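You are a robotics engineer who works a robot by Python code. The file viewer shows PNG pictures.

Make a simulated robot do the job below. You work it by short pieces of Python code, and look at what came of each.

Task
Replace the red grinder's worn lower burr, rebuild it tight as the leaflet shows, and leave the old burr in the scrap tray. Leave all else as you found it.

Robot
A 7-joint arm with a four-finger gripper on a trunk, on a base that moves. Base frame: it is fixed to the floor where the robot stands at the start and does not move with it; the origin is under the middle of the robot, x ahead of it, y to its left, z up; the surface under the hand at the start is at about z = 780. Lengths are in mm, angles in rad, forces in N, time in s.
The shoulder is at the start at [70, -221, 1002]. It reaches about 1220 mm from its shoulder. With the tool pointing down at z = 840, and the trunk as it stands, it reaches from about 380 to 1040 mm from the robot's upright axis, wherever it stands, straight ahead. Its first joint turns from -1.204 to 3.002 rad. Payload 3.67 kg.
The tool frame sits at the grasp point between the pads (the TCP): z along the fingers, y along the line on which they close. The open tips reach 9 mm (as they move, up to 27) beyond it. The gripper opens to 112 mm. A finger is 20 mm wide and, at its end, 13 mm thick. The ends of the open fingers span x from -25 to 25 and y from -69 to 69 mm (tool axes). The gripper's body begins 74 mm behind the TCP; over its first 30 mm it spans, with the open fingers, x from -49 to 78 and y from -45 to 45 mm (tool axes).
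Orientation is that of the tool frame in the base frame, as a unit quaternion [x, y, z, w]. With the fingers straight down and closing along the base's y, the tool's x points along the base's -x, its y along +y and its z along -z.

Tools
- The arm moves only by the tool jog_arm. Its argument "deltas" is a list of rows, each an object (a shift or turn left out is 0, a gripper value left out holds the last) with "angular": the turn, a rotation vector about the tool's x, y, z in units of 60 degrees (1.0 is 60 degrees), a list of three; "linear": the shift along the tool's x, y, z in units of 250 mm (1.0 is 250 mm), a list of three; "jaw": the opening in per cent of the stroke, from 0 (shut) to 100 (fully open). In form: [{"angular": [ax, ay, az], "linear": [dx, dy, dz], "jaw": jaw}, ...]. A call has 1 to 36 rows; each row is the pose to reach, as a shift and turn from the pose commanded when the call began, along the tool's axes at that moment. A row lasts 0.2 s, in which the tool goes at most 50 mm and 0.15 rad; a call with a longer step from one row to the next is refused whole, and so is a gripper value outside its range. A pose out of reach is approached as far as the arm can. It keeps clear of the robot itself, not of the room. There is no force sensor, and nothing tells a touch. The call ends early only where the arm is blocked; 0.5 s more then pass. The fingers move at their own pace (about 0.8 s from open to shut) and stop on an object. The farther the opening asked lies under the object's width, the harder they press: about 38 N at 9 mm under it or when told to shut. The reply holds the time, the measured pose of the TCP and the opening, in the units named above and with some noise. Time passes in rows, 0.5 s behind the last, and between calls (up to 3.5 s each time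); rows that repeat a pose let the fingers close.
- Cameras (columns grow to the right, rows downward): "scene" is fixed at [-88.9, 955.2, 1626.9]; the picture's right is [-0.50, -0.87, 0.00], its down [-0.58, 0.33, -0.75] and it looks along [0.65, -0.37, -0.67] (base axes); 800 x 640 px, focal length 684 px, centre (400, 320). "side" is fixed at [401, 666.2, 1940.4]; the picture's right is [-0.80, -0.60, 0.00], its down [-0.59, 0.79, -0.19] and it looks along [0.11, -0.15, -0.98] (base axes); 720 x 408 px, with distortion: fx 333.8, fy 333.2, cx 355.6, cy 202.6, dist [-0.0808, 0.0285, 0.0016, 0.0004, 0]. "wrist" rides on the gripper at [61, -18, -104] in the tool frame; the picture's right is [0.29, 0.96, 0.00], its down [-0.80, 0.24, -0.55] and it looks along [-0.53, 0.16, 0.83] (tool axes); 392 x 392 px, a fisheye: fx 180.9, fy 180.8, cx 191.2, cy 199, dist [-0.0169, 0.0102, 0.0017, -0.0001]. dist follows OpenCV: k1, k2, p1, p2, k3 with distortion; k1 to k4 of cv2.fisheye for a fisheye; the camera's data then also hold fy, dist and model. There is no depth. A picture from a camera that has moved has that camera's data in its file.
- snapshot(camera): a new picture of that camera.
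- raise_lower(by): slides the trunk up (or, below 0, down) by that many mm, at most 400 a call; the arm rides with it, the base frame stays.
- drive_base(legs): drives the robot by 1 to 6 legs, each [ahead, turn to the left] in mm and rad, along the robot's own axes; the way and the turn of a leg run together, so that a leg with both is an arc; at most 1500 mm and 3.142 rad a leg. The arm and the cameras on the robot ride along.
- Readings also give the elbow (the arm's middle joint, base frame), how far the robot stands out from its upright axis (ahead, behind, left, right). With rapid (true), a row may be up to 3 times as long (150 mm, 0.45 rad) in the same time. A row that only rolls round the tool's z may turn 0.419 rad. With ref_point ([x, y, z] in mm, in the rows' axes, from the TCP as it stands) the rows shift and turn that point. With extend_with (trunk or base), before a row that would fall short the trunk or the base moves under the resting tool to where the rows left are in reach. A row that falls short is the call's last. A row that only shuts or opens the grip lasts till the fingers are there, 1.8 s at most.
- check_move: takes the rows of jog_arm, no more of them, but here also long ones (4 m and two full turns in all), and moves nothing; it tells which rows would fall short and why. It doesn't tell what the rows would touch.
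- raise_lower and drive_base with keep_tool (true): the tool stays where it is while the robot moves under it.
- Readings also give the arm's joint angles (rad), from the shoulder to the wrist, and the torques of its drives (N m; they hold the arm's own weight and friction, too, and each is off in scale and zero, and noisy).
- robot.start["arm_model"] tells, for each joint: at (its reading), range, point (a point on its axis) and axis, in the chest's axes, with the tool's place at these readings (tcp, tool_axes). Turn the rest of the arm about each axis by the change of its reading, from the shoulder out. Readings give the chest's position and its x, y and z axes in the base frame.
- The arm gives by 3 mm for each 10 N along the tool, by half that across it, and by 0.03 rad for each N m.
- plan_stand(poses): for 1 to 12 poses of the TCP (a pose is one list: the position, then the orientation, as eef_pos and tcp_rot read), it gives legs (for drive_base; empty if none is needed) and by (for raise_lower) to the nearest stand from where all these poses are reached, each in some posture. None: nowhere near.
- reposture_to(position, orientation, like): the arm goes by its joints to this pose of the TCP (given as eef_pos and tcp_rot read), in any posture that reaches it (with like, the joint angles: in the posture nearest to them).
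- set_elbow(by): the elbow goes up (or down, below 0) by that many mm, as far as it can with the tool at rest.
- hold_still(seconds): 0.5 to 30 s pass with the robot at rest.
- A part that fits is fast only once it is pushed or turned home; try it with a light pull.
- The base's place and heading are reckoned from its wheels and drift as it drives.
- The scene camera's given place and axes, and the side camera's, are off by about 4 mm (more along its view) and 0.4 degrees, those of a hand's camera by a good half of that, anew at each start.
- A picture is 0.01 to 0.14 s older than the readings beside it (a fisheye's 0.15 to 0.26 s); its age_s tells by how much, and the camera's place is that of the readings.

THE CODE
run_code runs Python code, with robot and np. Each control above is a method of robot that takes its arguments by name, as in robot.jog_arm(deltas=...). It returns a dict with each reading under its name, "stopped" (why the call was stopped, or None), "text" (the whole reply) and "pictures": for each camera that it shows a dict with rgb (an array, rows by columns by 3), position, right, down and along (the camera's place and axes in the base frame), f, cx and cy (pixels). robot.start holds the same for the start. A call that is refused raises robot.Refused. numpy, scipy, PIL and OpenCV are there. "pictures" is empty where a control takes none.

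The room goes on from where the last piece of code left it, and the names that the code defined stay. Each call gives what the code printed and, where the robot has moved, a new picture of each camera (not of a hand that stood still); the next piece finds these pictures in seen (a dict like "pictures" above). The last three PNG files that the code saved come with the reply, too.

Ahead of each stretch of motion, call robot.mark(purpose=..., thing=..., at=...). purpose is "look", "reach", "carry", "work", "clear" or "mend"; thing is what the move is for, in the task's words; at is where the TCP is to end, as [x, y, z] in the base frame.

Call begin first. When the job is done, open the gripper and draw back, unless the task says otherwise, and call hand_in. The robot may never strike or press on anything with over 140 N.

Request:
begin()

```text
The code runs in /workdir/runs/start0.
time_s: 0.0
eef_pos: [469.5, 293.2, 1127.6]
tcp_rot: [0.001, 1.0, 0.0, 0.001]
gripper_width: 112.4
joint angles: [2.166, -0.002, 1.695, 1.637, 2.173, 1.635, -1.445]
joint torques: [42.57, 10.15, 15.31, -7.25, -0.06, 0.01, 0.07]
elbow: [496.1, -182.1, 1298.4]
trunk travel left (down, up): [-450.0, 390.0]
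robot x, y, heading: [0.2, -4.8, -0.001]
stands out: [584.0, 280.0, 371.0, 300.0]
chest position: [-1.0, -1.3, 1000.9]
chest axes: [[1.0, 0.0, -0.0002], [0.0, 1.0, 0.0001], [0.0002, -0.0001, 1.0]]
at 0 s; pictures: scene, wrist, side
```

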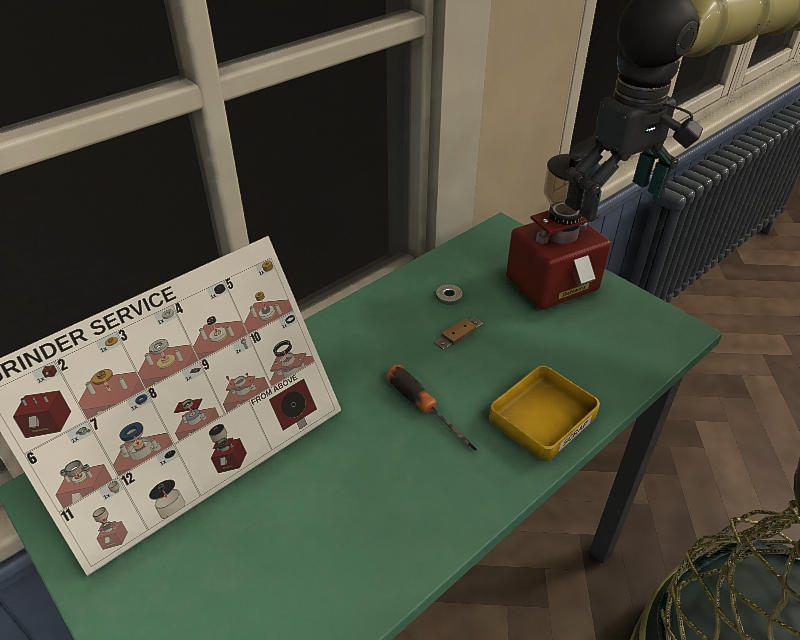

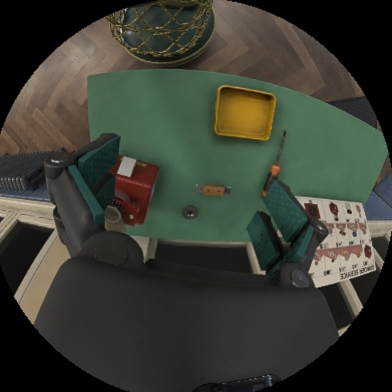

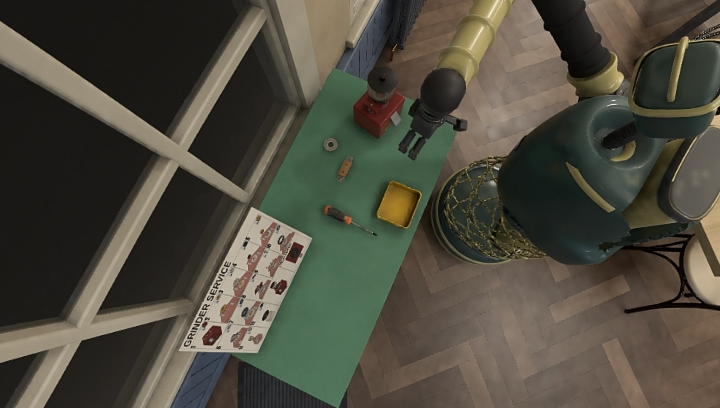

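```python
from PIL import Image
import cv2, os
print(robot.start.keys())
print(robot.start['arm_model'])
P=robot.start['pictures']
for k,v in P.items():
    print(k,{a:(b if a!='rgb' else b.shape) for a,b in v.items()})
def crop(img,x0,y0,x1,y1,s,name):
    im=Image.fromarray(img[y0:y1,x0:x1]).resize((int((x1-x0)*s),int((y1-y0)*s)),Image.BICUBIC)
    im.save(name)
crop(P['scene']['rgb'],0,230,350,580,3.5,'leaf.png')
crop(P['scene']['rgb'],480,130,640,320,6,'gr.png')
crop(P['scene']['rgb'],370,270,620,470,4.5,'tools.png')
```

```text
dict_keys(['stopped', 'text', 'time_s', 'eef_pos', 'tcp_rot', 'gripper_width', 'joint angles', 'joint torques', 'elbow', 'trunk travel left (down, up)', 'robot x, y, heading', 'stands out', 'chest position', 'chest axes', 'pictures', 'arm_model'])
{'at': [2.16543, -0.00122, 1.69489, 1.63712, 2.17259, 1.63502, -1.44426], 'range': [[-1.15192, 2.96706], [-0.40143, 2.56563], [-2.56563, 2.56563], [0.03491, 2.51327], [-2.86234, 2.86234], [-2.00713, 2.00713], [-3.00197, 3.00197]], 'point': [[69.8, -136.1, 0.1], [69.8, -221.4, 0.1], [199.0, -221.2, 87.5], [498.0, -184.5, 295.2], [508.8, -30.0, 325.8], [468.0, 293.2, 346.8], [468.1, 293.2, 291.8]], 'axis': [[0.0, -1.0, 0.0001], [0.5603, -0.0001, -0.8283], [0.8283, 0.0012, 0.5603], [-0.5559, -0.1236, 0.822], [-0.125, 0.9901, 0.0644], [-0.9921, -0.1252, -0.0011], [0.001, 0.0004, -1.0]], 'slides': [False, False, False, False, False, False, False], 'tcp': [468.3, 293.3, 125.3], 'tool_axes': [[-1.0, 0.001, -0.001], [0.001, 1.0, 0.0004], [0.001, 0.0004, -1.0]]}
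scene {'position': array([ -88.9,  955.2, 1626.9]), 'right': array([-0.5009, -0.8655,  0.    ]), 'down': array([-0.5771,  0.3339, -0.7453]), 'along': array([ 0.6451, -0.3733, -0.6667]), 'f': 684.1, 'cx': 400.0, 'cy': 320.0, 'age_s': 0.116, 'rgb': (640, 800, 3)}
wrist {'position': array([ 407.6,  276.1, 1230.9]), 'right': array([-0.2859,  0.9583,  0.0014]), 'down': array([0.7981, 0.2373, 0.5538]), 'along': array([ 0.5303,  0.1595, -0.8327]), 'f': 180.9, 'cx': 191.2, 'cy': 199.0, 'fy': 180.8, 'dist': array([-0.0169,  0.0102,  0.0017, -0.0001]), 'model': 'fisheye', 'age_s': 0.219, 'rgb': (392, 392, 3)}
side {'position': array([ 401. ,  666.2, 1940.4]), 'right': array([-0.7998, -0.6002,  0.    ]), 'down': array([-0.5893,  0.7853, -0.1898]), 'along': array([ 0.1139, -0.1518, -0.9818]), 'f': 333.8, 'cx': 355.6, 'cy': 202.6, 'fy': 333.2, 'dist': array([-0.0808,  0.0285,  0.0016,  0.0004,  0.    ]), 'model': 'radial', 'age_s': 0.1, 'rgb': (408, 720, 3)}
at 0 s; pictures: leaf.png, gr.png, tools.png
```

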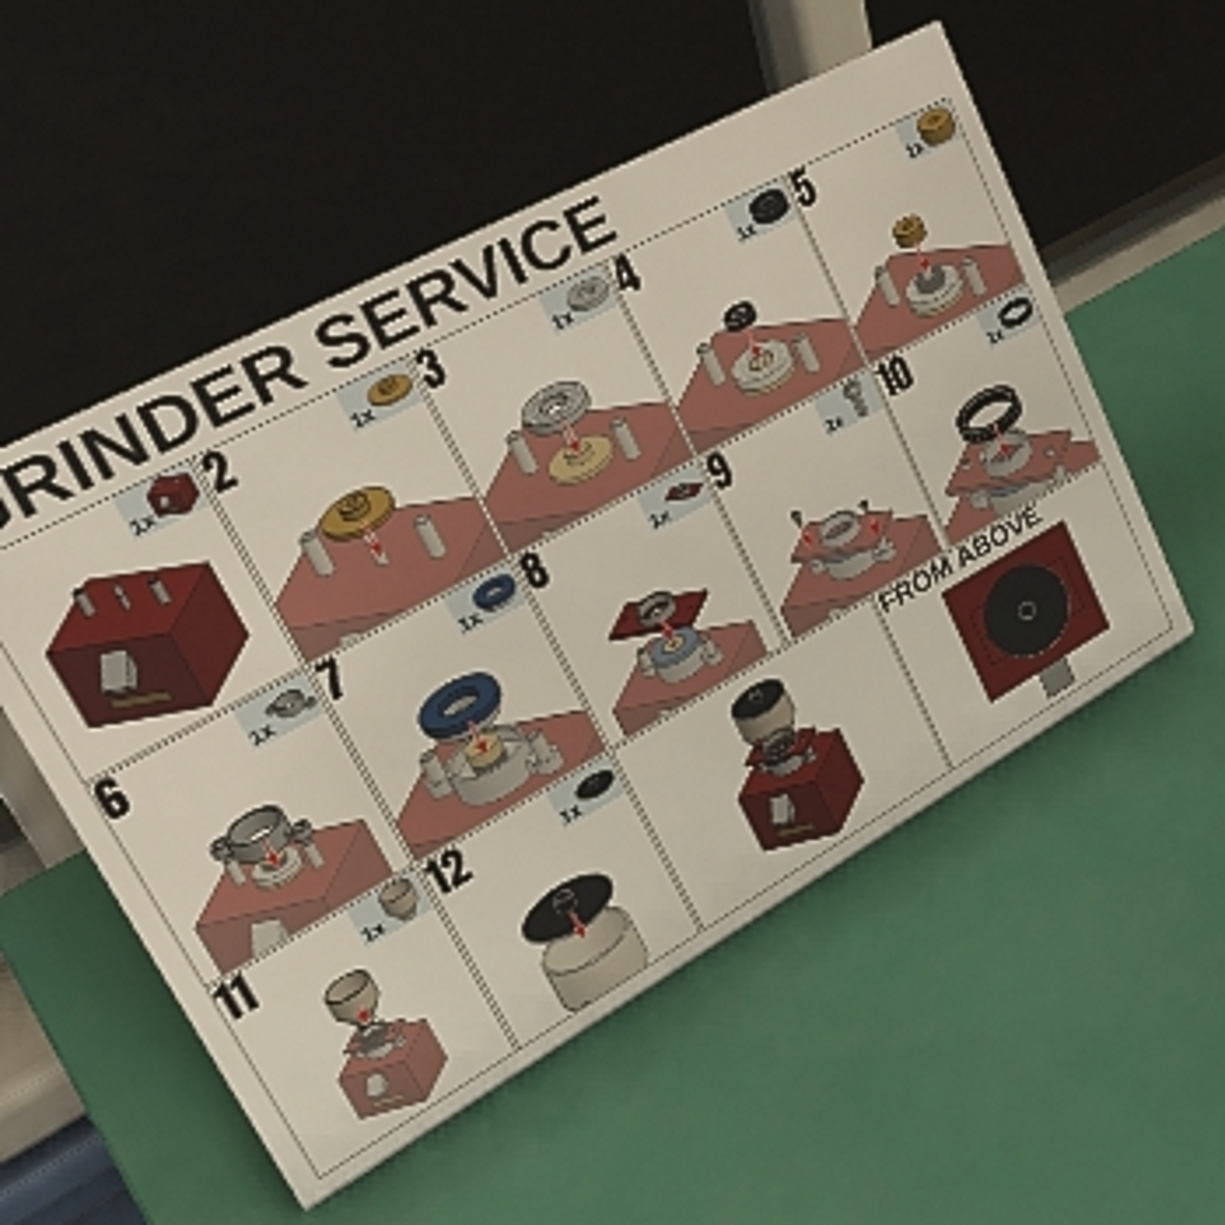

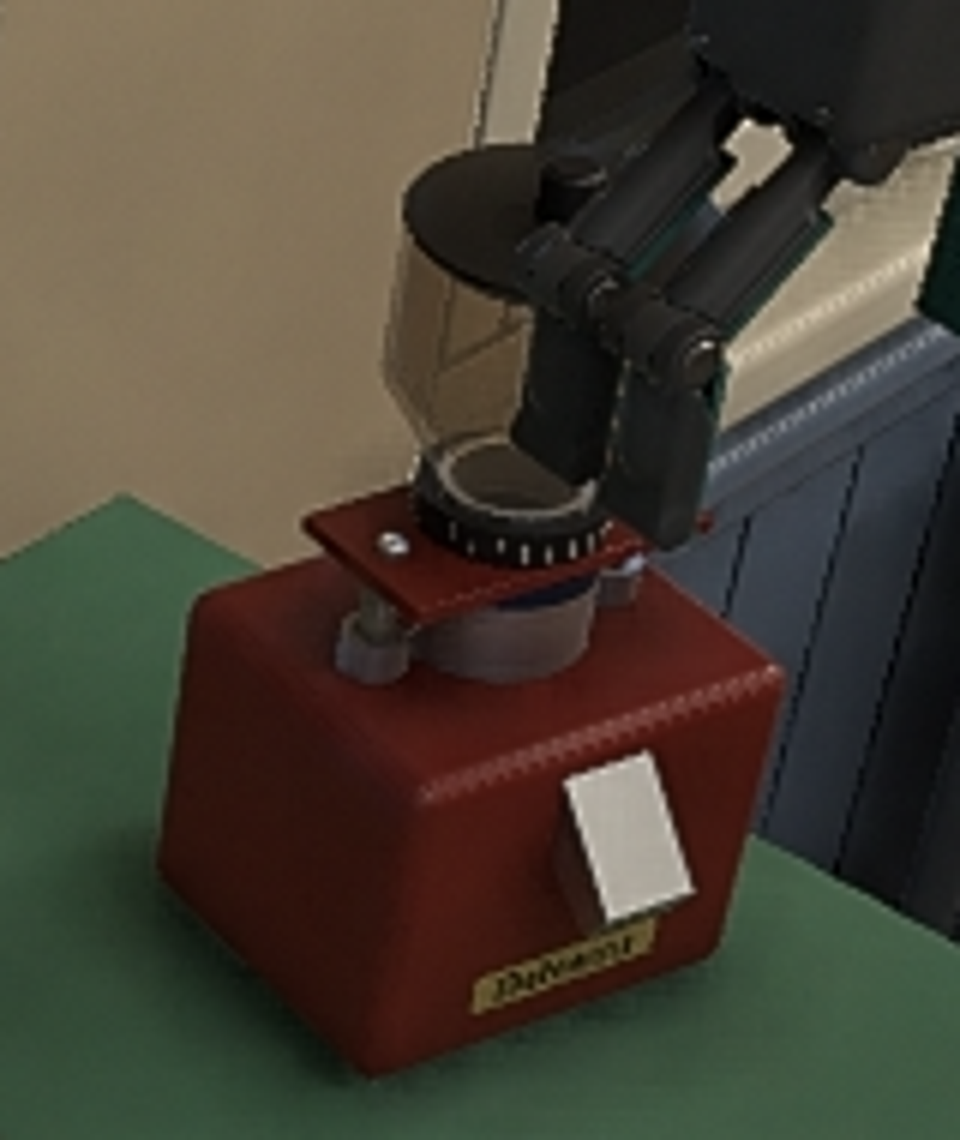

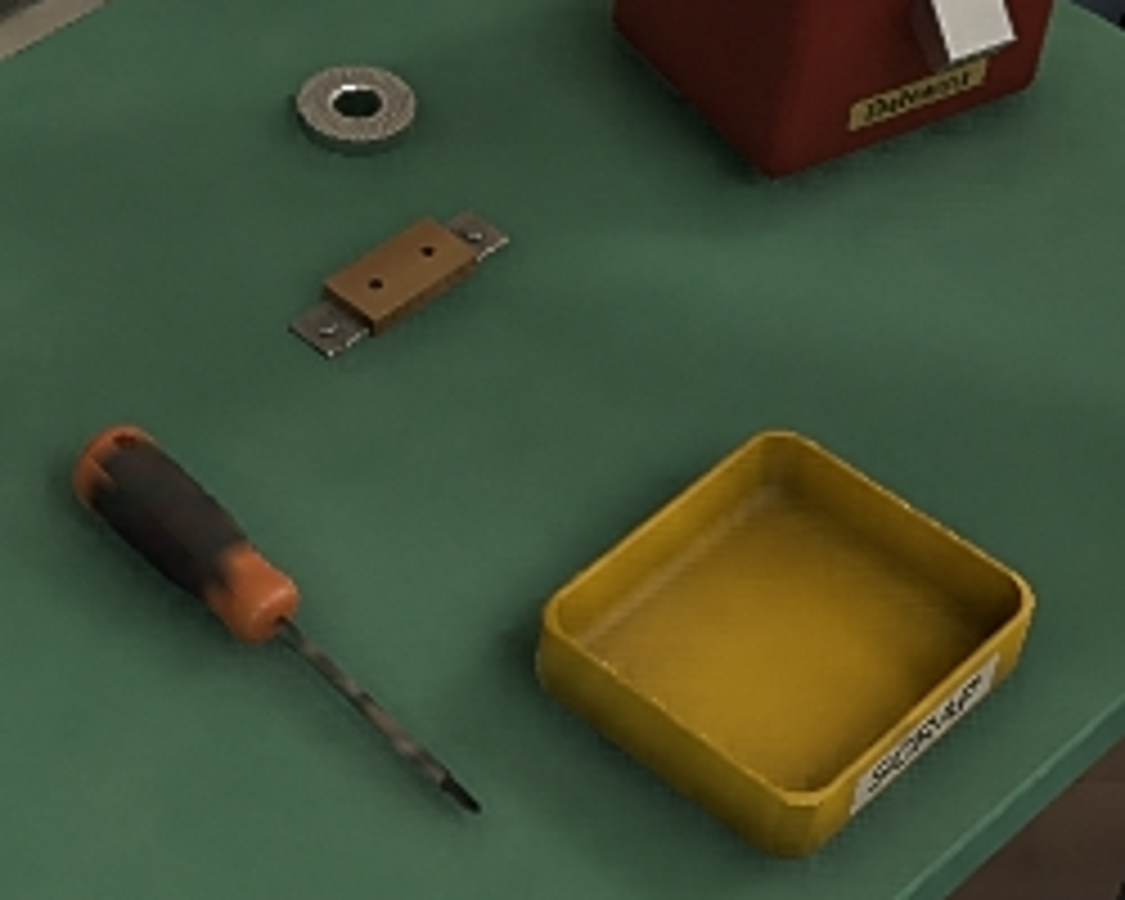

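```python
def avg(cam,n=8):
    ims=[]
    for i in range(n):
        r=robot.snapshot(camera=cam)
        p=r['pictures'][cam]
        ims.append(p['rgb'].astype(np.float32))
    q=dict(p); q['rgb']=np.clip(np.mean(ims,0),0,255); q['all']=ims
    return q,r
S0,r=avg('scene',12)
print(r['text'])
print(np.std(S0['all'],0).mean())
def cropf(img,x0,y0,x1,y1,s,name,gain=1.0,gamma=1.0):
    a=np.asarray(img[y0:y1,x0:x1],np.float32)
    a=cv2.resize(a,None,fx=s,fy=s,interpolation=cv2.INTER_LANCZOS4)
    a=np.clip(a*gain,0,255); a=255*(a/255)**gamma
    Image.fromarray(a.astype(np.uint8)).save(name)
src=np.float32([[268,236],[341,411],[87,575],[-36,373]])
W,H=1500,1060
M=cv2.getPerspectiveTransform(src,np.float32([[W,0],[W,H],[0,H],[0,0]]))
a=cv2.warpPerspective(S0['rgb'],M,(W,H),flags=cv2.INTER_LANCZOS4)
Image.fromarray(np.clip(a*1.3,0,255).astype(np.uint8)).save('leaf.png')
cropf(S0['rgb'],150,240,330,420,7,'l2.png',1.3)
cropf(S0['rgb'],10,330,200,540,6,'l3.png',1.3)
```

```text
taken
0.71606445
at 0 s; pictures: leaf.png, l2.png, l3.png
```

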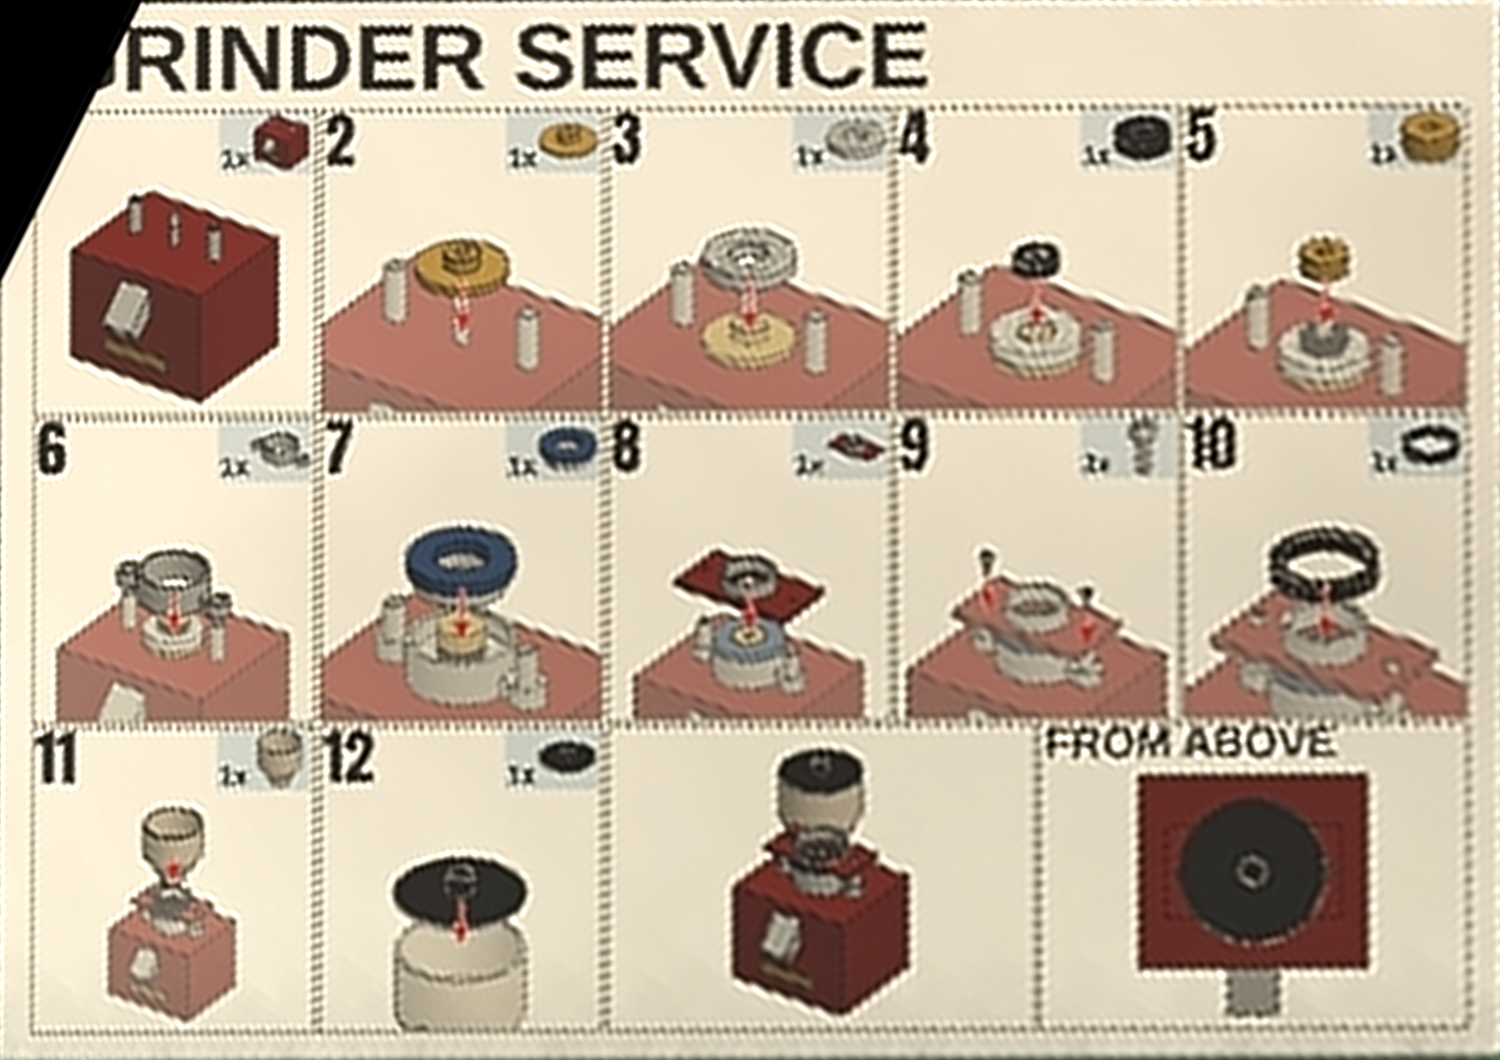

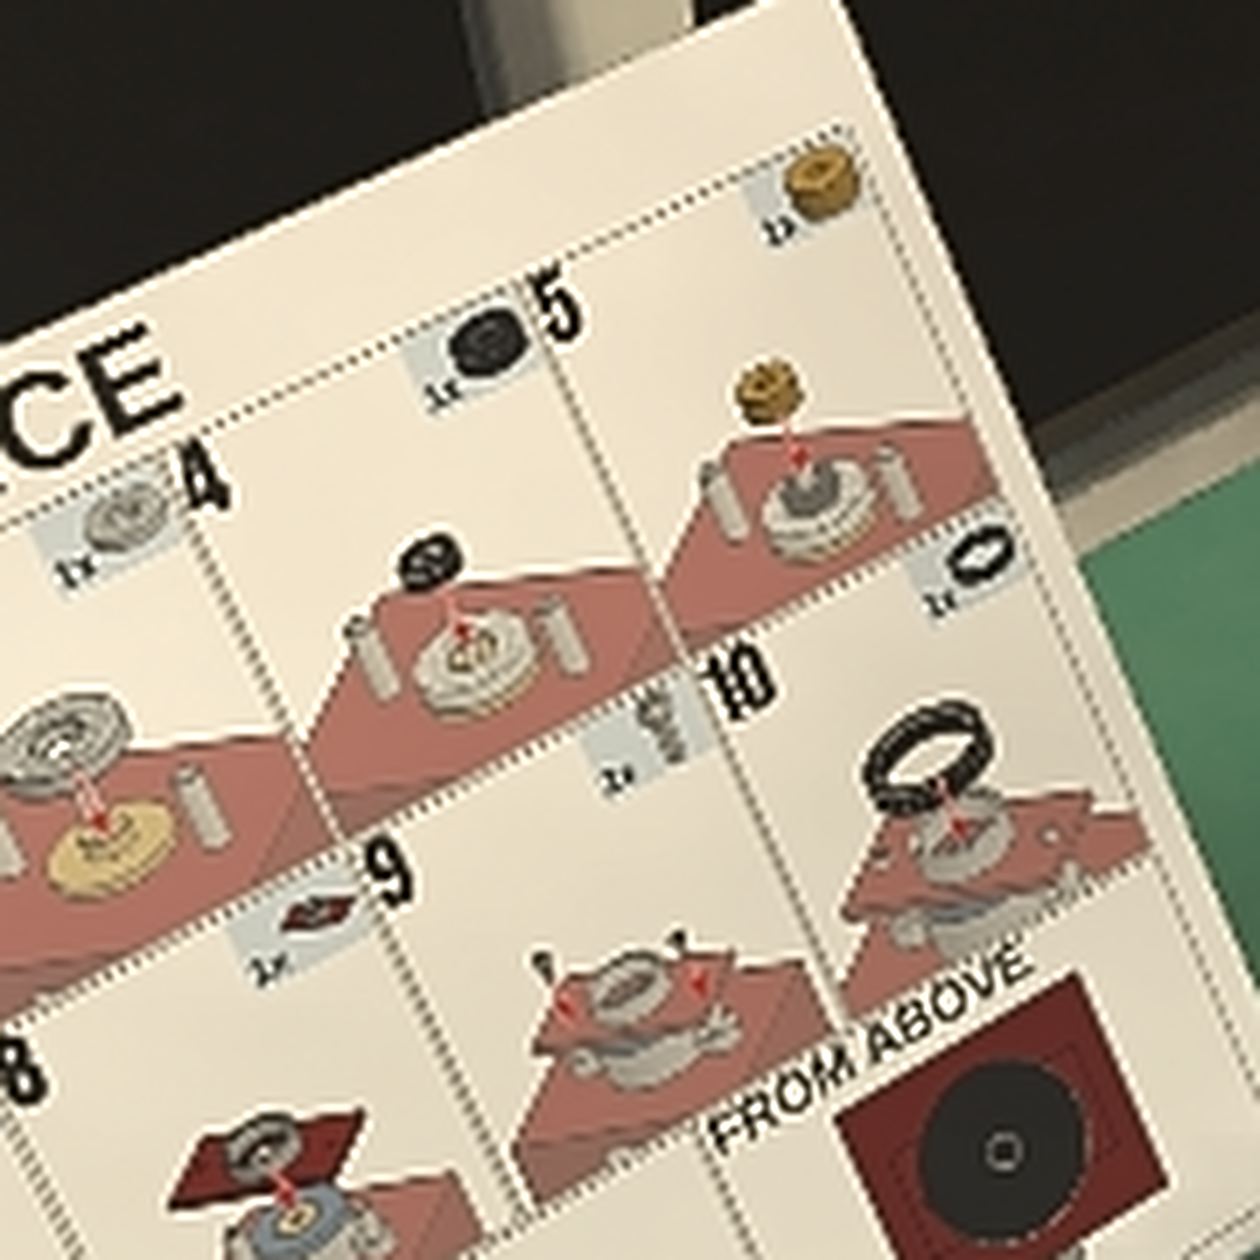

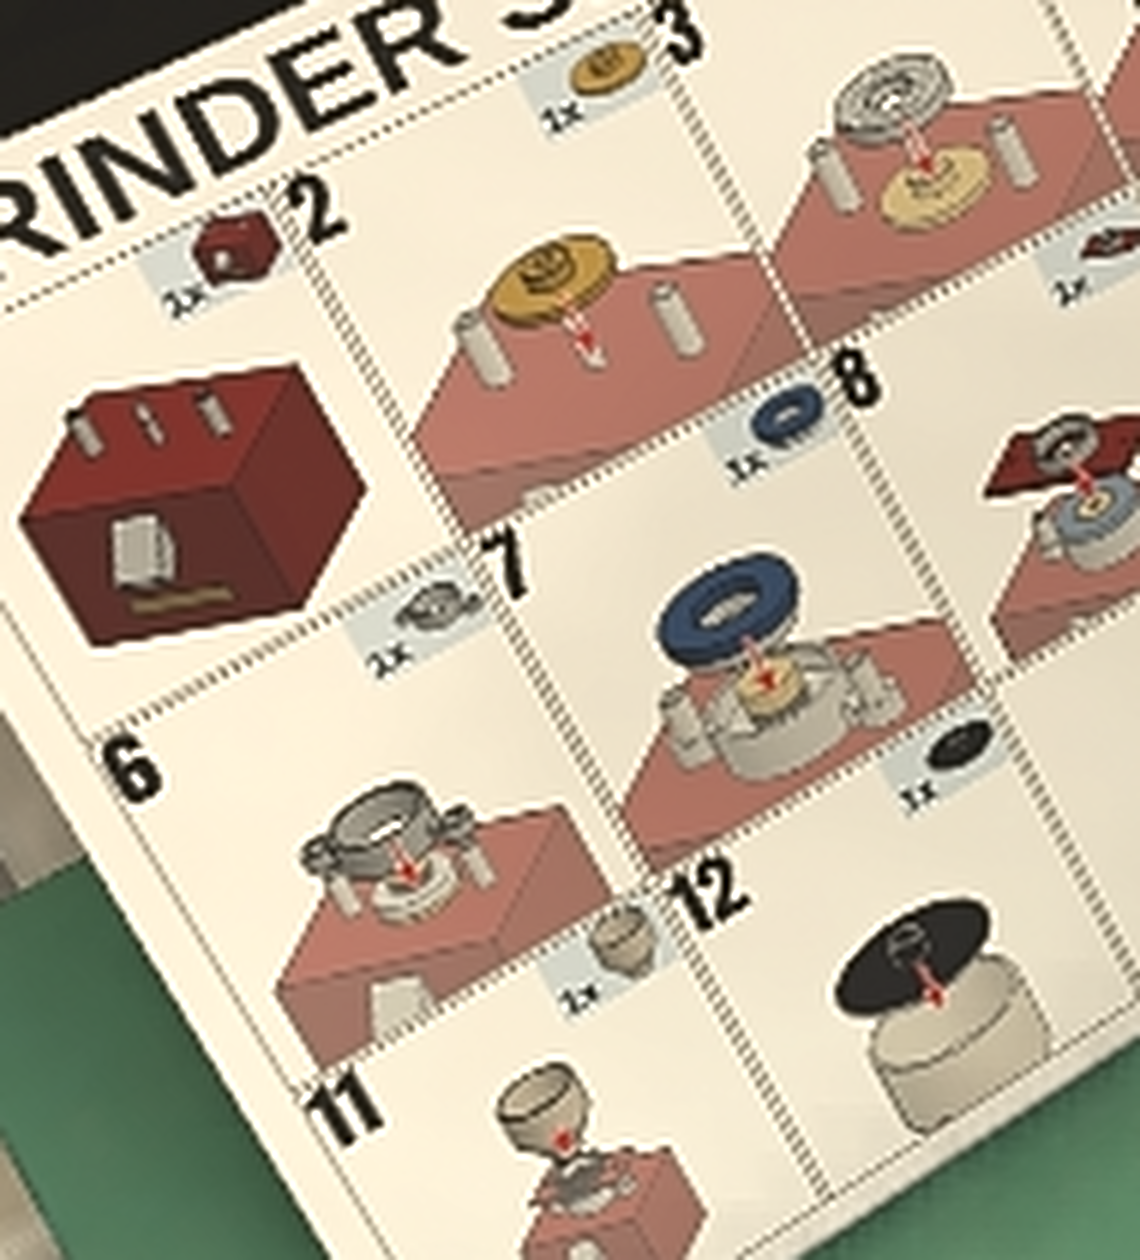

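```python
from scipy.spatial.transform import Rotation as Rot
from scipy.optimize import least_squares
def camR(c): return np.array([c['right'],c['down'],c['along']],float)
def proj(c,X):
    X=np.atleast_2d(np.asarray(X,float))
    Y=(X-np.asarray(c['position']))@camR(c).T
    fx=c['f']; fy=c.get('fy',fx); m=c.get('model')
    if m=='fisheye':
        r=np.hypot(Y[:,0],Y[:,1]); th=np.arctan2(r,Y[:,2]); k=c['dist']
        td=th*(1+k[0]*th**2+k[1]*th**4+k[2]*th**6+k[3]*th**8)
        s=td/np.maximum(r,1e-9); x=Y[:,0]*s; y=Y[:,1]*s
    else:
        x=Y[:,0]/Y[:,2]; y=Y[:,1]/Y[:,2]
        if m=='radial':
            k1,k2,p1,p2,k3=c['dist']; r2=x*x+y*y; g=1+k1*r2+k2*r2**2+k3*r2**3
            x,y=x*g+2*p1*x*y+p2*(r2+2*x*x), y*g+p1*(r2+2*y*y)+2*p2*x*y
    return np.stack([fx*x+c['cx'],fy*y+c['cy']],1)
def ray(c,uv):
    uv=np.atleast_2d(np.asarray(uv,float))
    fx=c['f']; fy=c.get('fy',fx); m=c.get('model')
    x=(uv[:,0]-c['cx'])/fx; y=(uv[:,1]-c['cy'])/fy
    if m=='fisheye':
        td=np.hypot(x,y); th=td.copy(); k=c['dist']
        for i in range(20): th=td/(1+k[0]*th**2+k[1]*th**4+k[2]*th**6+k[3]*th**8)
        s=np.sin(th)/np.maximum(td,1e-9); d=np.stack([x*s,y*s,np.cos(th)],1)
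    else:
        if m=='radial':
            k1,k2,p1,p2,k3=c['dist']; x0,y0=x.copy(),y.copy()
            for i in range(30):
                r2=x*x+y*y; g=1+k1*r2+k2*r2**2+k3*r2**3
                x,y=(x0-2*p1*x*y-p2*(r2+2*x*x))/g,(y0-p1*(r2+2*y*y)-2*p2*x*y)/g
        d=np.stack([x,y,np.ones_like(x)],1)
    d=d@camR(c); return d/np.linalg.norm(d,axis=1,keepdims=True)
def onz(c,uv,z):
    d=ray(c,uv); p=np.asarray(c['position'],float); t=(z-p[2])/d[:,2]
    return p+d*t[:,None]
def tri(obs):
    A=np.zeros((3,3)); b=np.zeros(3)
    for c,uv in obs:
        d=ray(c,uv)[0]; Mx=np.eye(3)-np.outer(d,d); A+=Mx; b+=Mx@np.asarray(c['position'],float)
    X=np.linalg.solve(A,b)
    return X,[np.round(proj(c,X)[0]-np.asarray(uv),2) for c,uv in obs]
np.set_printoptions(precision=2,suppress=True,linewidth=160)
D0,_=avg('side',10); W0,_=avg('wrist',10)
from PIL import ImageDraw
def view(c,x0,y0,x1,y1,s,name=None,gain=1.0,gamma=1.0,pts=None,lines=None,grid=10):
    img=np.asarray(c['rgb'],np.float32)
    Mx=np.float32([[s,0,-(x0)*s+ (s-1)/2],[0,s,-(y0)*s+(s-1)/2]])
    a=cv2.warpAffine(img,Mx,(int((x1-x0)*s),int((y1-y0)*s)),flags=cv2.INTER_CUBIC)
    a=np.clip(a*gain,0,255); a=255*(a/255)**gamma
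    im=Image.fromarray(a.astype(np.uint8)); d=ImageDraw.Draw(im)
    f=lambda u,v:((u-x0)*s+(s-1)/2,(v-y0)*s+(s-1)/2)
    if grid:
        for u in range(-(-x0//grid)*grid,x1,grid):
            d.line([f(u,y0)[0],0,f(u,y0)[0],8],fill=(255,255,0)); d.text((f(u,y0)[0]+2,8),str(u),fill=(255,255,0))
        for v in range(-(-y0//grid)*grid,y1,grid):
            d.line([0,f(x0,v)[1],8,f(x0,v)[1]],fill=(255,255,0)); d.text((10,f(x0,v)[1]-5),str(v),fill=(255,255,0))
    if pts is not None:
        for u,v in proj(c,pts):
            a_,b_=f(u,v); d.ellipse([a_-2,b_-2,a_+2,b_+2],outline=(0,255,255))
    if lines is not None:
        for L in lines:
            q=[f(u,v) for u,v in proj(c,L)]; d.line(q,fill=(0,255,255),width=1)
    if name: im.save(name)
    return im
view(D0,310,50,450,250,6,'a.png',1.3,0.8)
view(W0,80,70,300,250,5,'b.png',1.3,0.8)
view(S0,490,140,630,320,7,'c.png',1.3,0.7)
```

```text
at 0 s; pictures: a.png, b.png, c.png
```

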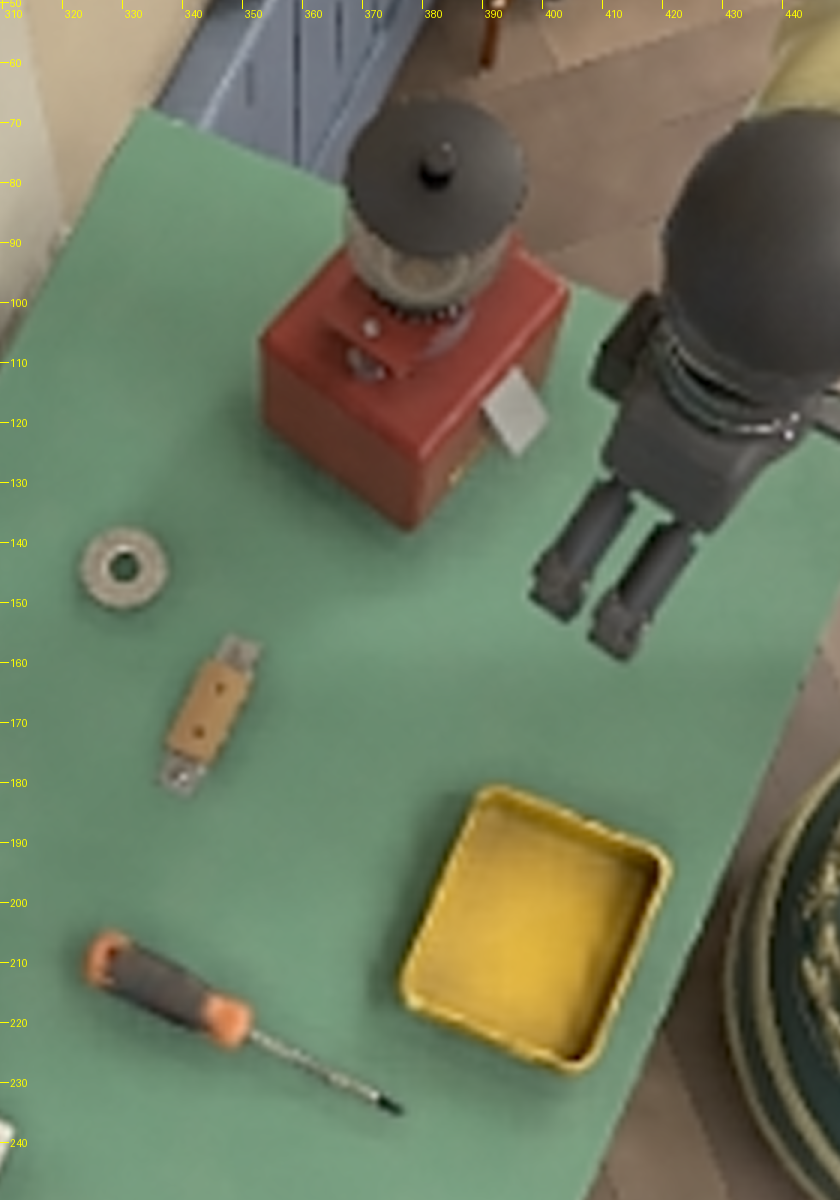

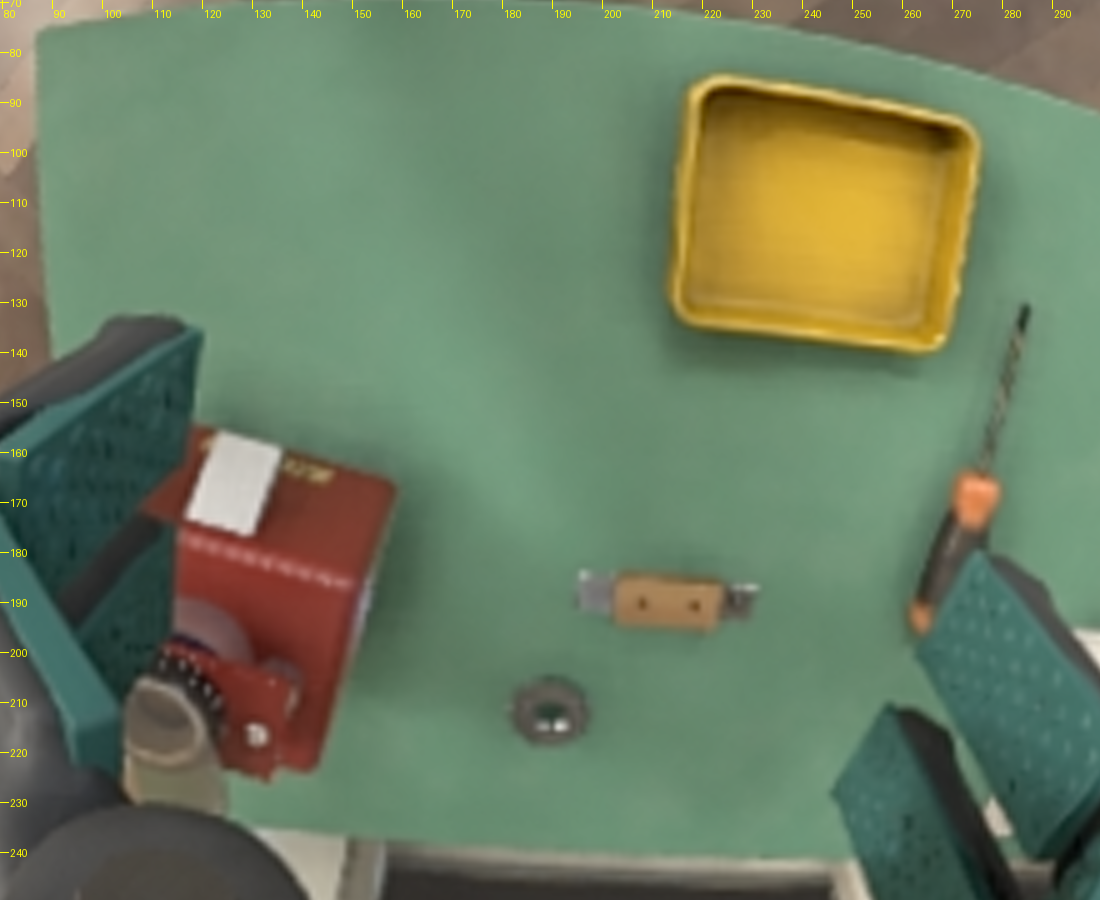

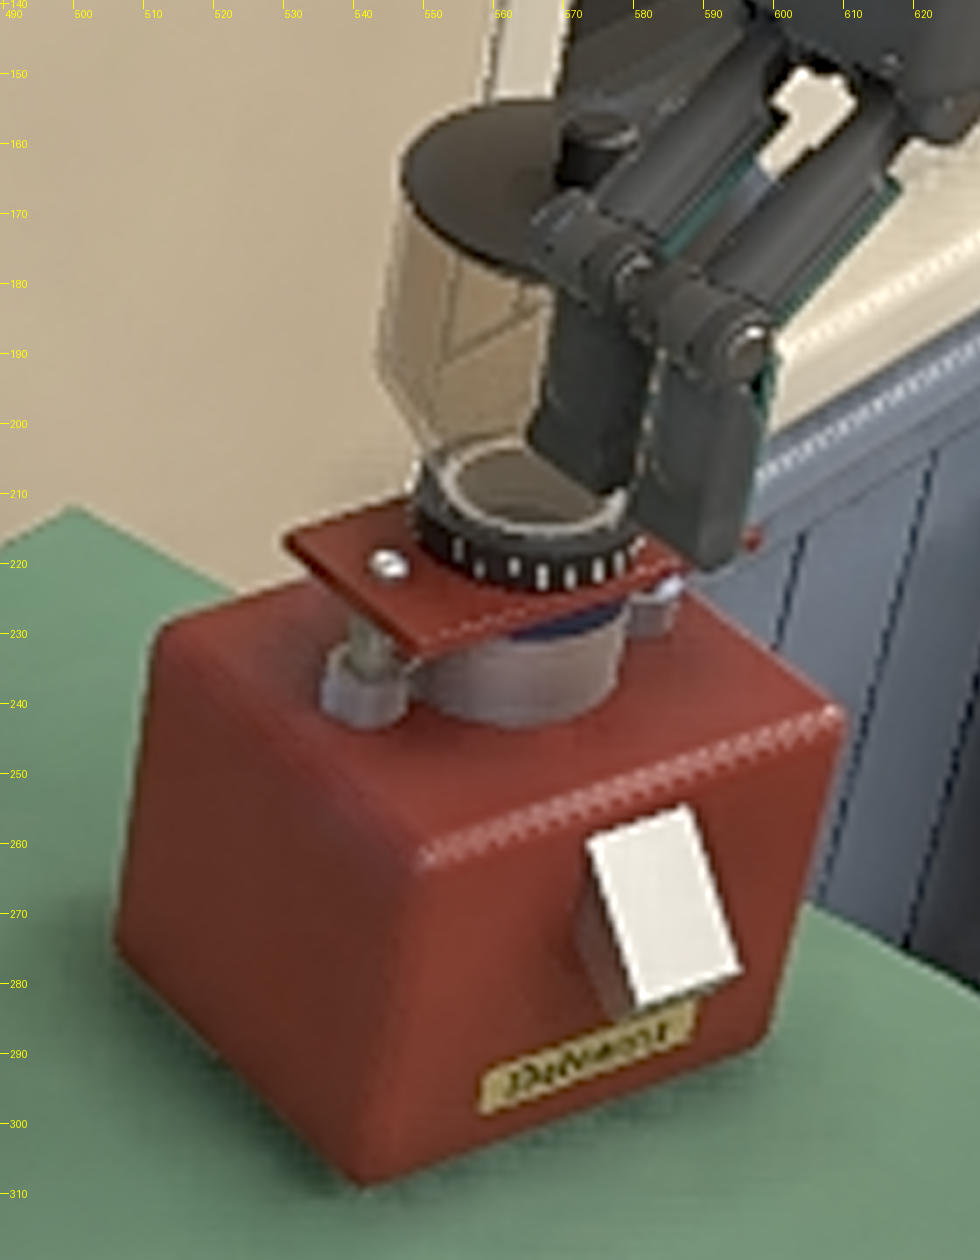

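```python
def U(x0,y0,s): return lambda px,py:(x0+(px-(s-1)/2)/s, y0+(py-(s-1)/2)/s)
uS=U(490,140,7); uD=U(310,50,6); uW=U(80,70,5); uT=U(370,270,4.5)
pts={
'screw1':[(S0,uS(388,565)),(D0,uD(371,328)),(W0,uW(257,735))],
'knobtop':[(S0,uS(600,130)),(D0,uD(439,157))],
'spoutTL':[(S0,uS(587,842)),(D0,uD(482,404)),(W0,uW(252,535))],
'spoutTR':[(S0,uS(686,806)),(D0,uD(516,365)),(W0,uW(186,521))],
'spoutBL':[(S0,uS(640,1008)),(D0,uD(517,457)),(W0,uW(282,447))],
'spoutBR':[(S0,uS(743,970)),(D0,uD(549,419)),(W0,uW(220,431))],
'burr':[(S0,uT(356,102)),(D0,uD(124,567)),(W0,uW(550,714))],
'h1':[(S0,uT(428,251)),(D0,uD(220,688)),(W0,uW(642,603))],
'h2':[(S0,uT(376,285)),(D0,uD(199,732)),(W0,uW(695,606))],
'tip':[(S0,uT(479,809)),(D0,uD(402,1110)),(W0,uW(1026,305))],
'neck':[(S0,uT(281,622)),(D0,uD(248,1033)),(W0,uW(983,474))],
'tabcornerFar':[(S0,uS(75,506)),(D0,uD(141,107))],
'tabcornerNear':[(S0,(720.5,338.5)),(W0,uW(37,31))],
'plateA':[(S0,uS(283,540)),(D0,uD(324,319)),(W0,uW(270,782))],
'plateB':[(S0,uS(416,652)),(D0,uD(400,374)),(W0,uW(291,686))],
'baseFL':[(S0,uS(362,1188)),(D0,uD(410,531)),(W0,uW(398,486))],
}
for k,o in pts.items():
    X,e=tri(o); print(k,X,*e)
for uv in [(501,212),(720.5,338.5),(380,640),(0,487)]: print(onz(S0,uv,780))
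for n,px in [('tray',(775,432)),('t',(545,615)),('t',(800,803)),('t',(1033,595))]: print(onz(S0,uT(*px),812))
print('leaflet',onz(S0,[(341,411),(87,575)],780))
print('handle end',onz(S0,uT(100,445),795),onz(D0,uD(90,955),795))
```

```text
screw1 [668.94 220.8  947.49] [-0.97  0.59] [0.56 0.06] [-0.43  0.61]
knobtop [ 667.61  176.12 1059.3 ] [-0.69  0.08] [ 0.35 -0.13]
spoutTL [606.28 196.56 892.21] [-0.71  0.25] [0.41 0.09] [-0.29  0.36]
spoutTR [604.9  165.87 893.9 ] [-1.03 -0.1 ] [ 0.36 -0.02] [-0.2  -0.18]
spoutBL [577.28 196.61 858.5 ] [-0.73  0.1 ] [0.37 0.14] [-0.33  0.25]
spoutBR [575.26 166.13 860.36] [-1.55  0.03] [0.61 0.13] [-0.5   0.07]
burr [737.22 369.73 793.81] [-0.08  0.85] [ 0.33 -0.05] [-0.07  0.68]
h1 [644.02 396.53 795.34] [-0.28  0.29] [ 0.27 -0.03] [-0.03  0.3 ]
h2 [637.16 425.97 795.83] [-0.26  0.33] [0.3  0.02] [-0.08  0.38]
tip [408.66 535.   791.25] [-0.4  -0.26] [0.1  0.06] [-0.08 -0.12]
neck [505.81 552.5  798.26] [-0.17  0.27] [ 0.16 -0.11] [0.07 0.18]
tabcornerFar [925.26 111.03 787.65] [-0.67  0.02] [ 0.34 -0.13]
tabcornerNear [406.91 -12.22 764.11] [ 0.23 -0.05] [0.11 0.09]
plateA [695.78 230.04 943.69] [0.21 0.17] [ 0.02 -0.33] [ 0.47 -0.01]
plateB [642.36 231.59 941.44] [-0.64  0.12] [0.28 0.2 ] [-0.44  0.26]
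baseFL [611.57 248.45 795.16] [-0.81 -0.24] [0.28 0.23] [-0.38 -0.03]
[[932.64 100.96 780.  ]]
[[397.92   6.08 780.  ]]
[[236.23 795.21 780.  ]]
[[ 706.57 1169.04  780.  ]]
[[483.01 351.77 812.  ]]
[[453.04 477.45 812.  ]]
[[344.88 452.57 812.  ]]
[[374.94 324.14 812.  ]]
leaflet [[ 587.36  674.05  780.  ]
 [ 502.14 1087.15  780.  ]]
handle end [[616.55 562.92 795.  ]] [[607.22 571.47 795.  ]]
at 0 s; pictures: none, as the robot has not moved
```

```python
for i in range(5):
    r=robot.snapshot(camera='wrist'); p=r['pictures']['wrist']
    print(list(r.keys()) if i==0 else '',p['position'],repr(np.array(p['right']).tolist()),p['along'].tolist(),p['age_s'])
print(robot.start['eef_pos'],robot.start['tcp_rot'],robot.start['joint angles'])
print([m for m in dir(robot) if not m.startswith('_')])
print(os.listdir('.'))
r=robot.check_move(deltas=[{'linear':[0,0,0.1]}]); print(r)
view(S0,560,60,730,240,6,'a.png',1.6,0.7)
view(W0,0,0,392,392,3,'b.png',1.2,0.8,grid=20)
```

```text
['stopped', 'text', 'taken', 'pictures'] [ 407.6  276.1 1230.9] [-0.2859, 0.9583, 0.0014] [0.5303, 0.1595, -0.8327] 0.219
 [ 407.6  276.1 1230.9] [-0.2859, 0.9583, 0.0014] [0.5303, 0.1595, -0.8327] 0.219
 [ 407.6  276.1 1230.9] [-0.2859, 0.9583, 0.0014] [0.5303, 0.1595, -0.8327] 0.219
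 [ 407.6  276.1 1230.9] [-0.2859, 0.9583, 0.0014] [0.5303, 0.1595, -0.8327] 0.219
 [ 407.6  276.1 1230.9] [-0.2859, 0.9583, 0.0014] [0.5303, 0.1595, -0.8327] 0.219
[469.5, 293.2, 1127.6] [0.001, 1.0, 0.0, 0.001] [2.166, -0.002, 1.695, 1.637, 2.173, 1.635, -1.445]
['Refused', 'start']
['now.json', '.link', 'leaf.png', 'l2.png', '.new', 'a.png', 'l3.png', '.mark', 'c.png', '.shown', 'printed.txt', 'tools.png', 'pics', 'gr.png', 'b.png']
{'stopped': None, 'text': 'every row is in reach', 'every row is in reach': '', 'pictures': {}}
at 0 s; pictures: scene, wrist, side, a.png, b.png
```

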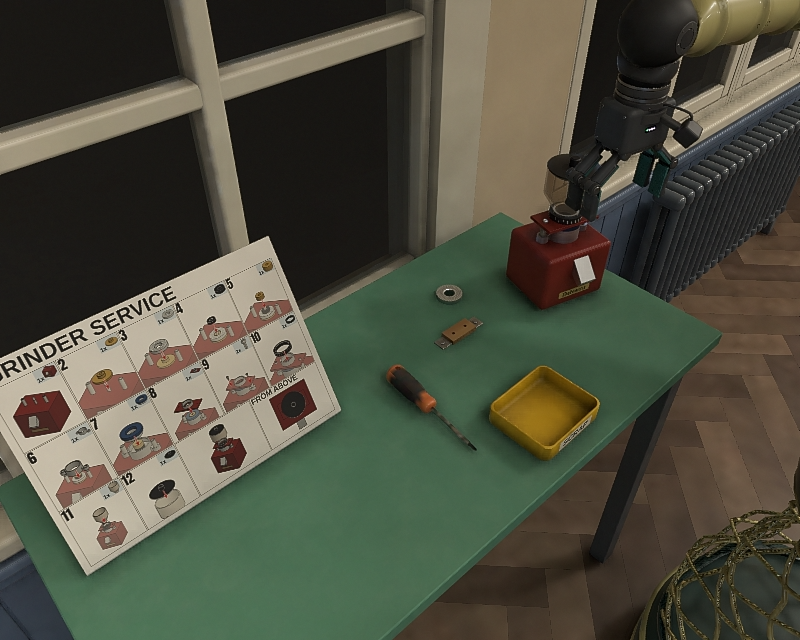

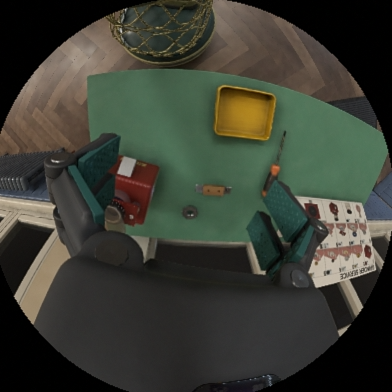

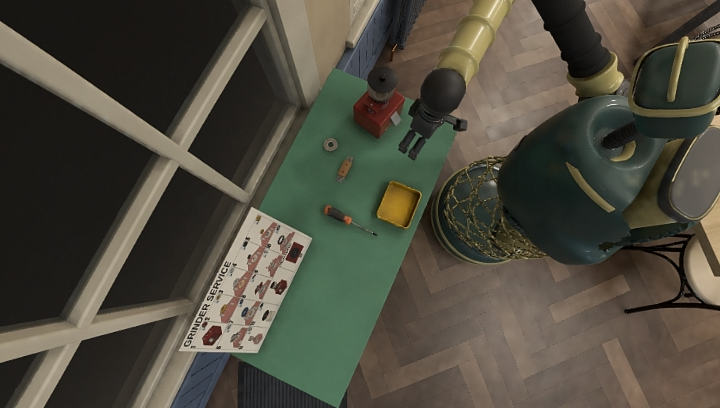

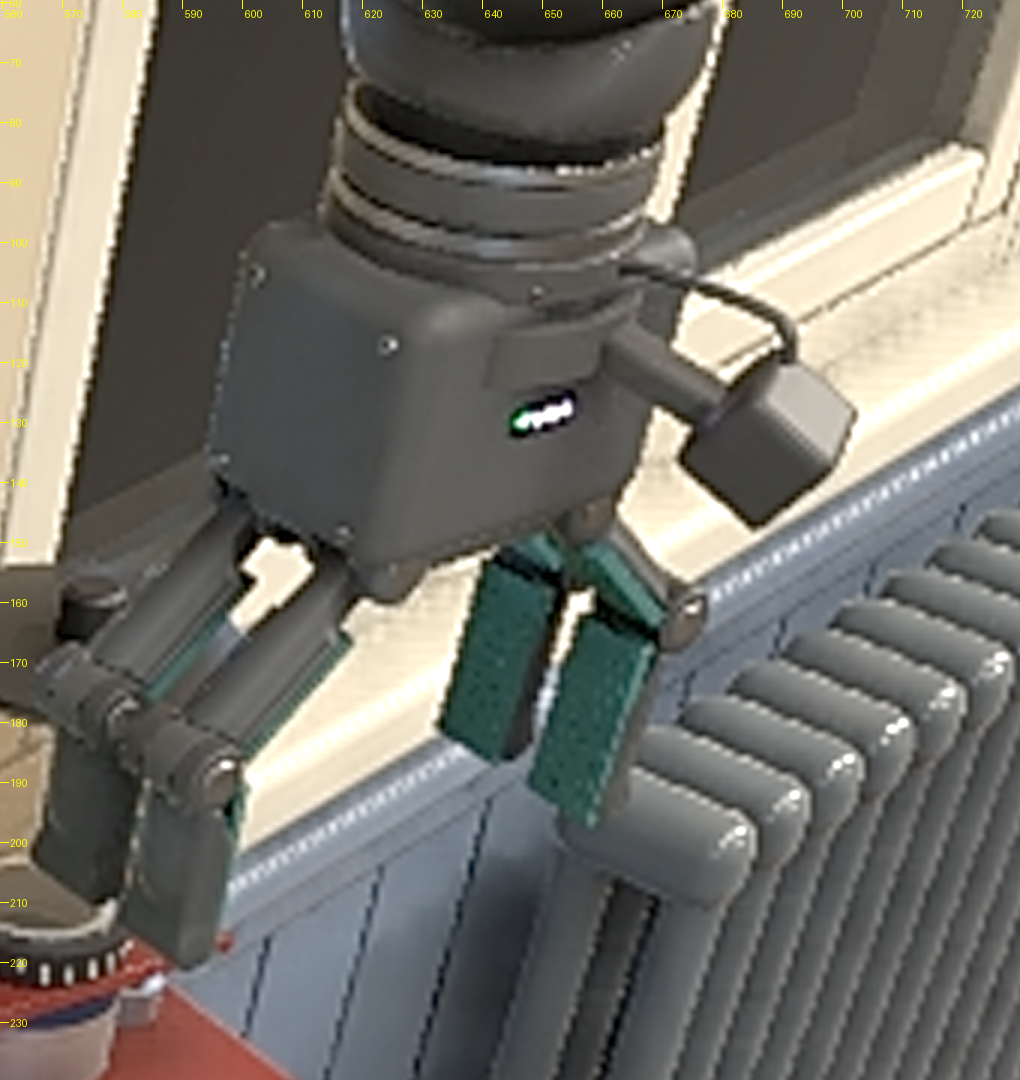

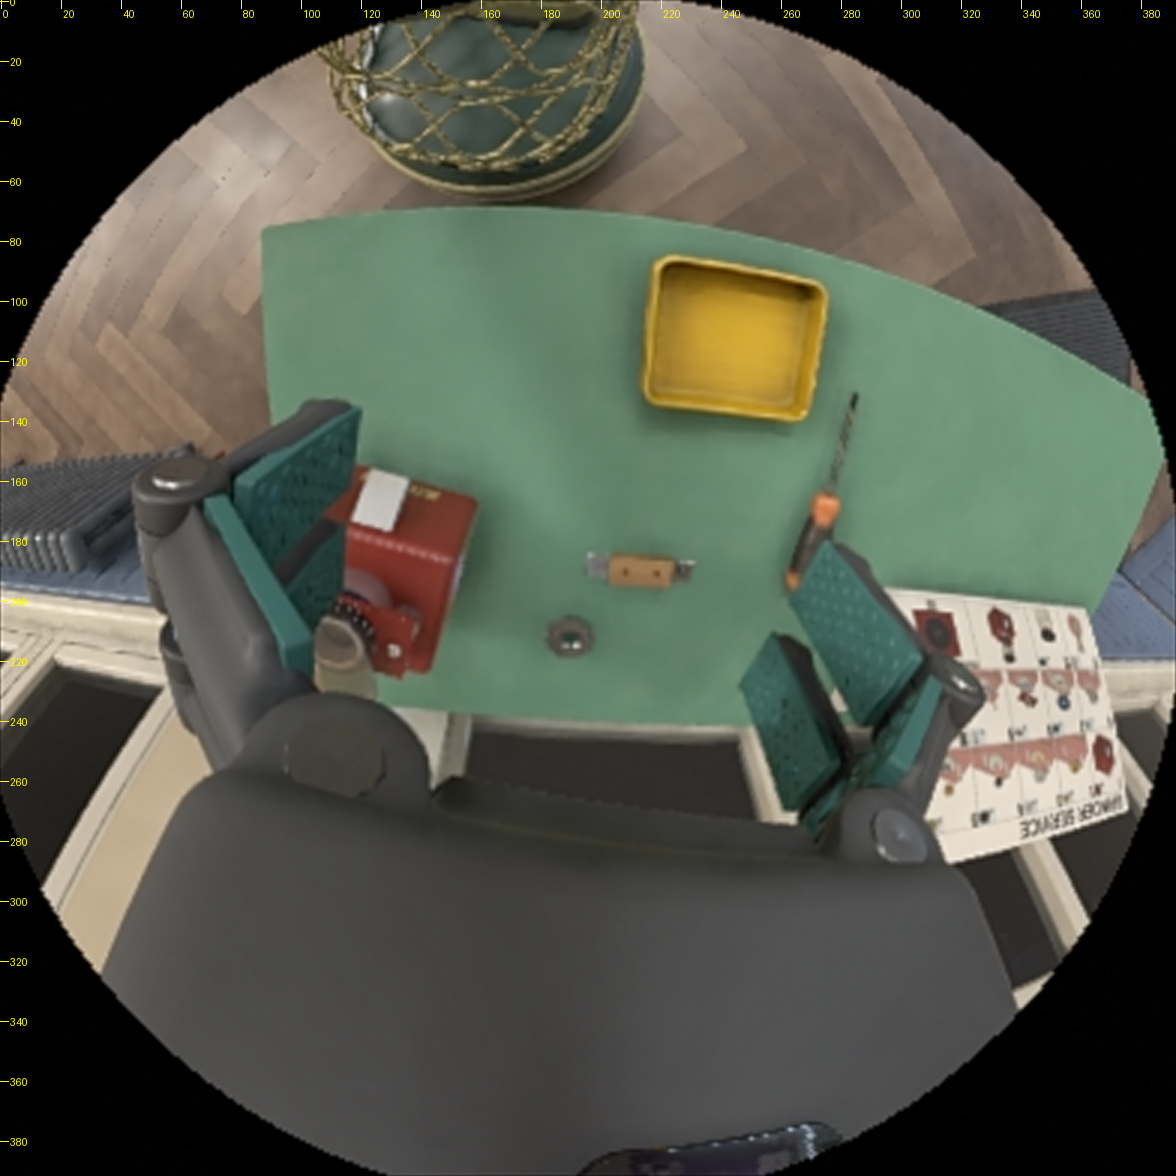

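```python
st=robot.start
R0=Rot.from_quat(st['tcp_rot']).as_matrix(); p0=np.array(st['eef_pos'])
Rc_t=(camR(W0)@R0); pc_t=R0.T@(W0['position']-p0)
print(Rc_t.round(4).tolist(),pc_t)
def T(p,R,X): return np.asarray(X,float)@R.T+p
L=[]
for sy in (1,-1):
    for xa,xb in ((5,25),(-5,-25)):
        L.append(T(p0,R0,[[xa,56.2*sy,-28],[xa,56.2*sy,9],[xb,56.2*sy,9],[xb,56.2*sy,-28],[xa,56.2*sy,-28]]))
view(W0,40,120,340,300,4,'a.png',1.2,0.8,lines=L)
view(S0,560,120,700,240,7,'b.png',1.6,0.7,lines=L)
view(D0,390,80,460,170,10,'c.png',1.6,0.7,lines=L)
```

```text
[[0.2878, 0.9577, -0.002], [-0.7987, 0.2389, -0.5522], [-0.5283, 0.1606, 0.8338]] [  61.66  -17.22 -103.42]
at 0 s; pictures: a.png, b.png, c.png
```

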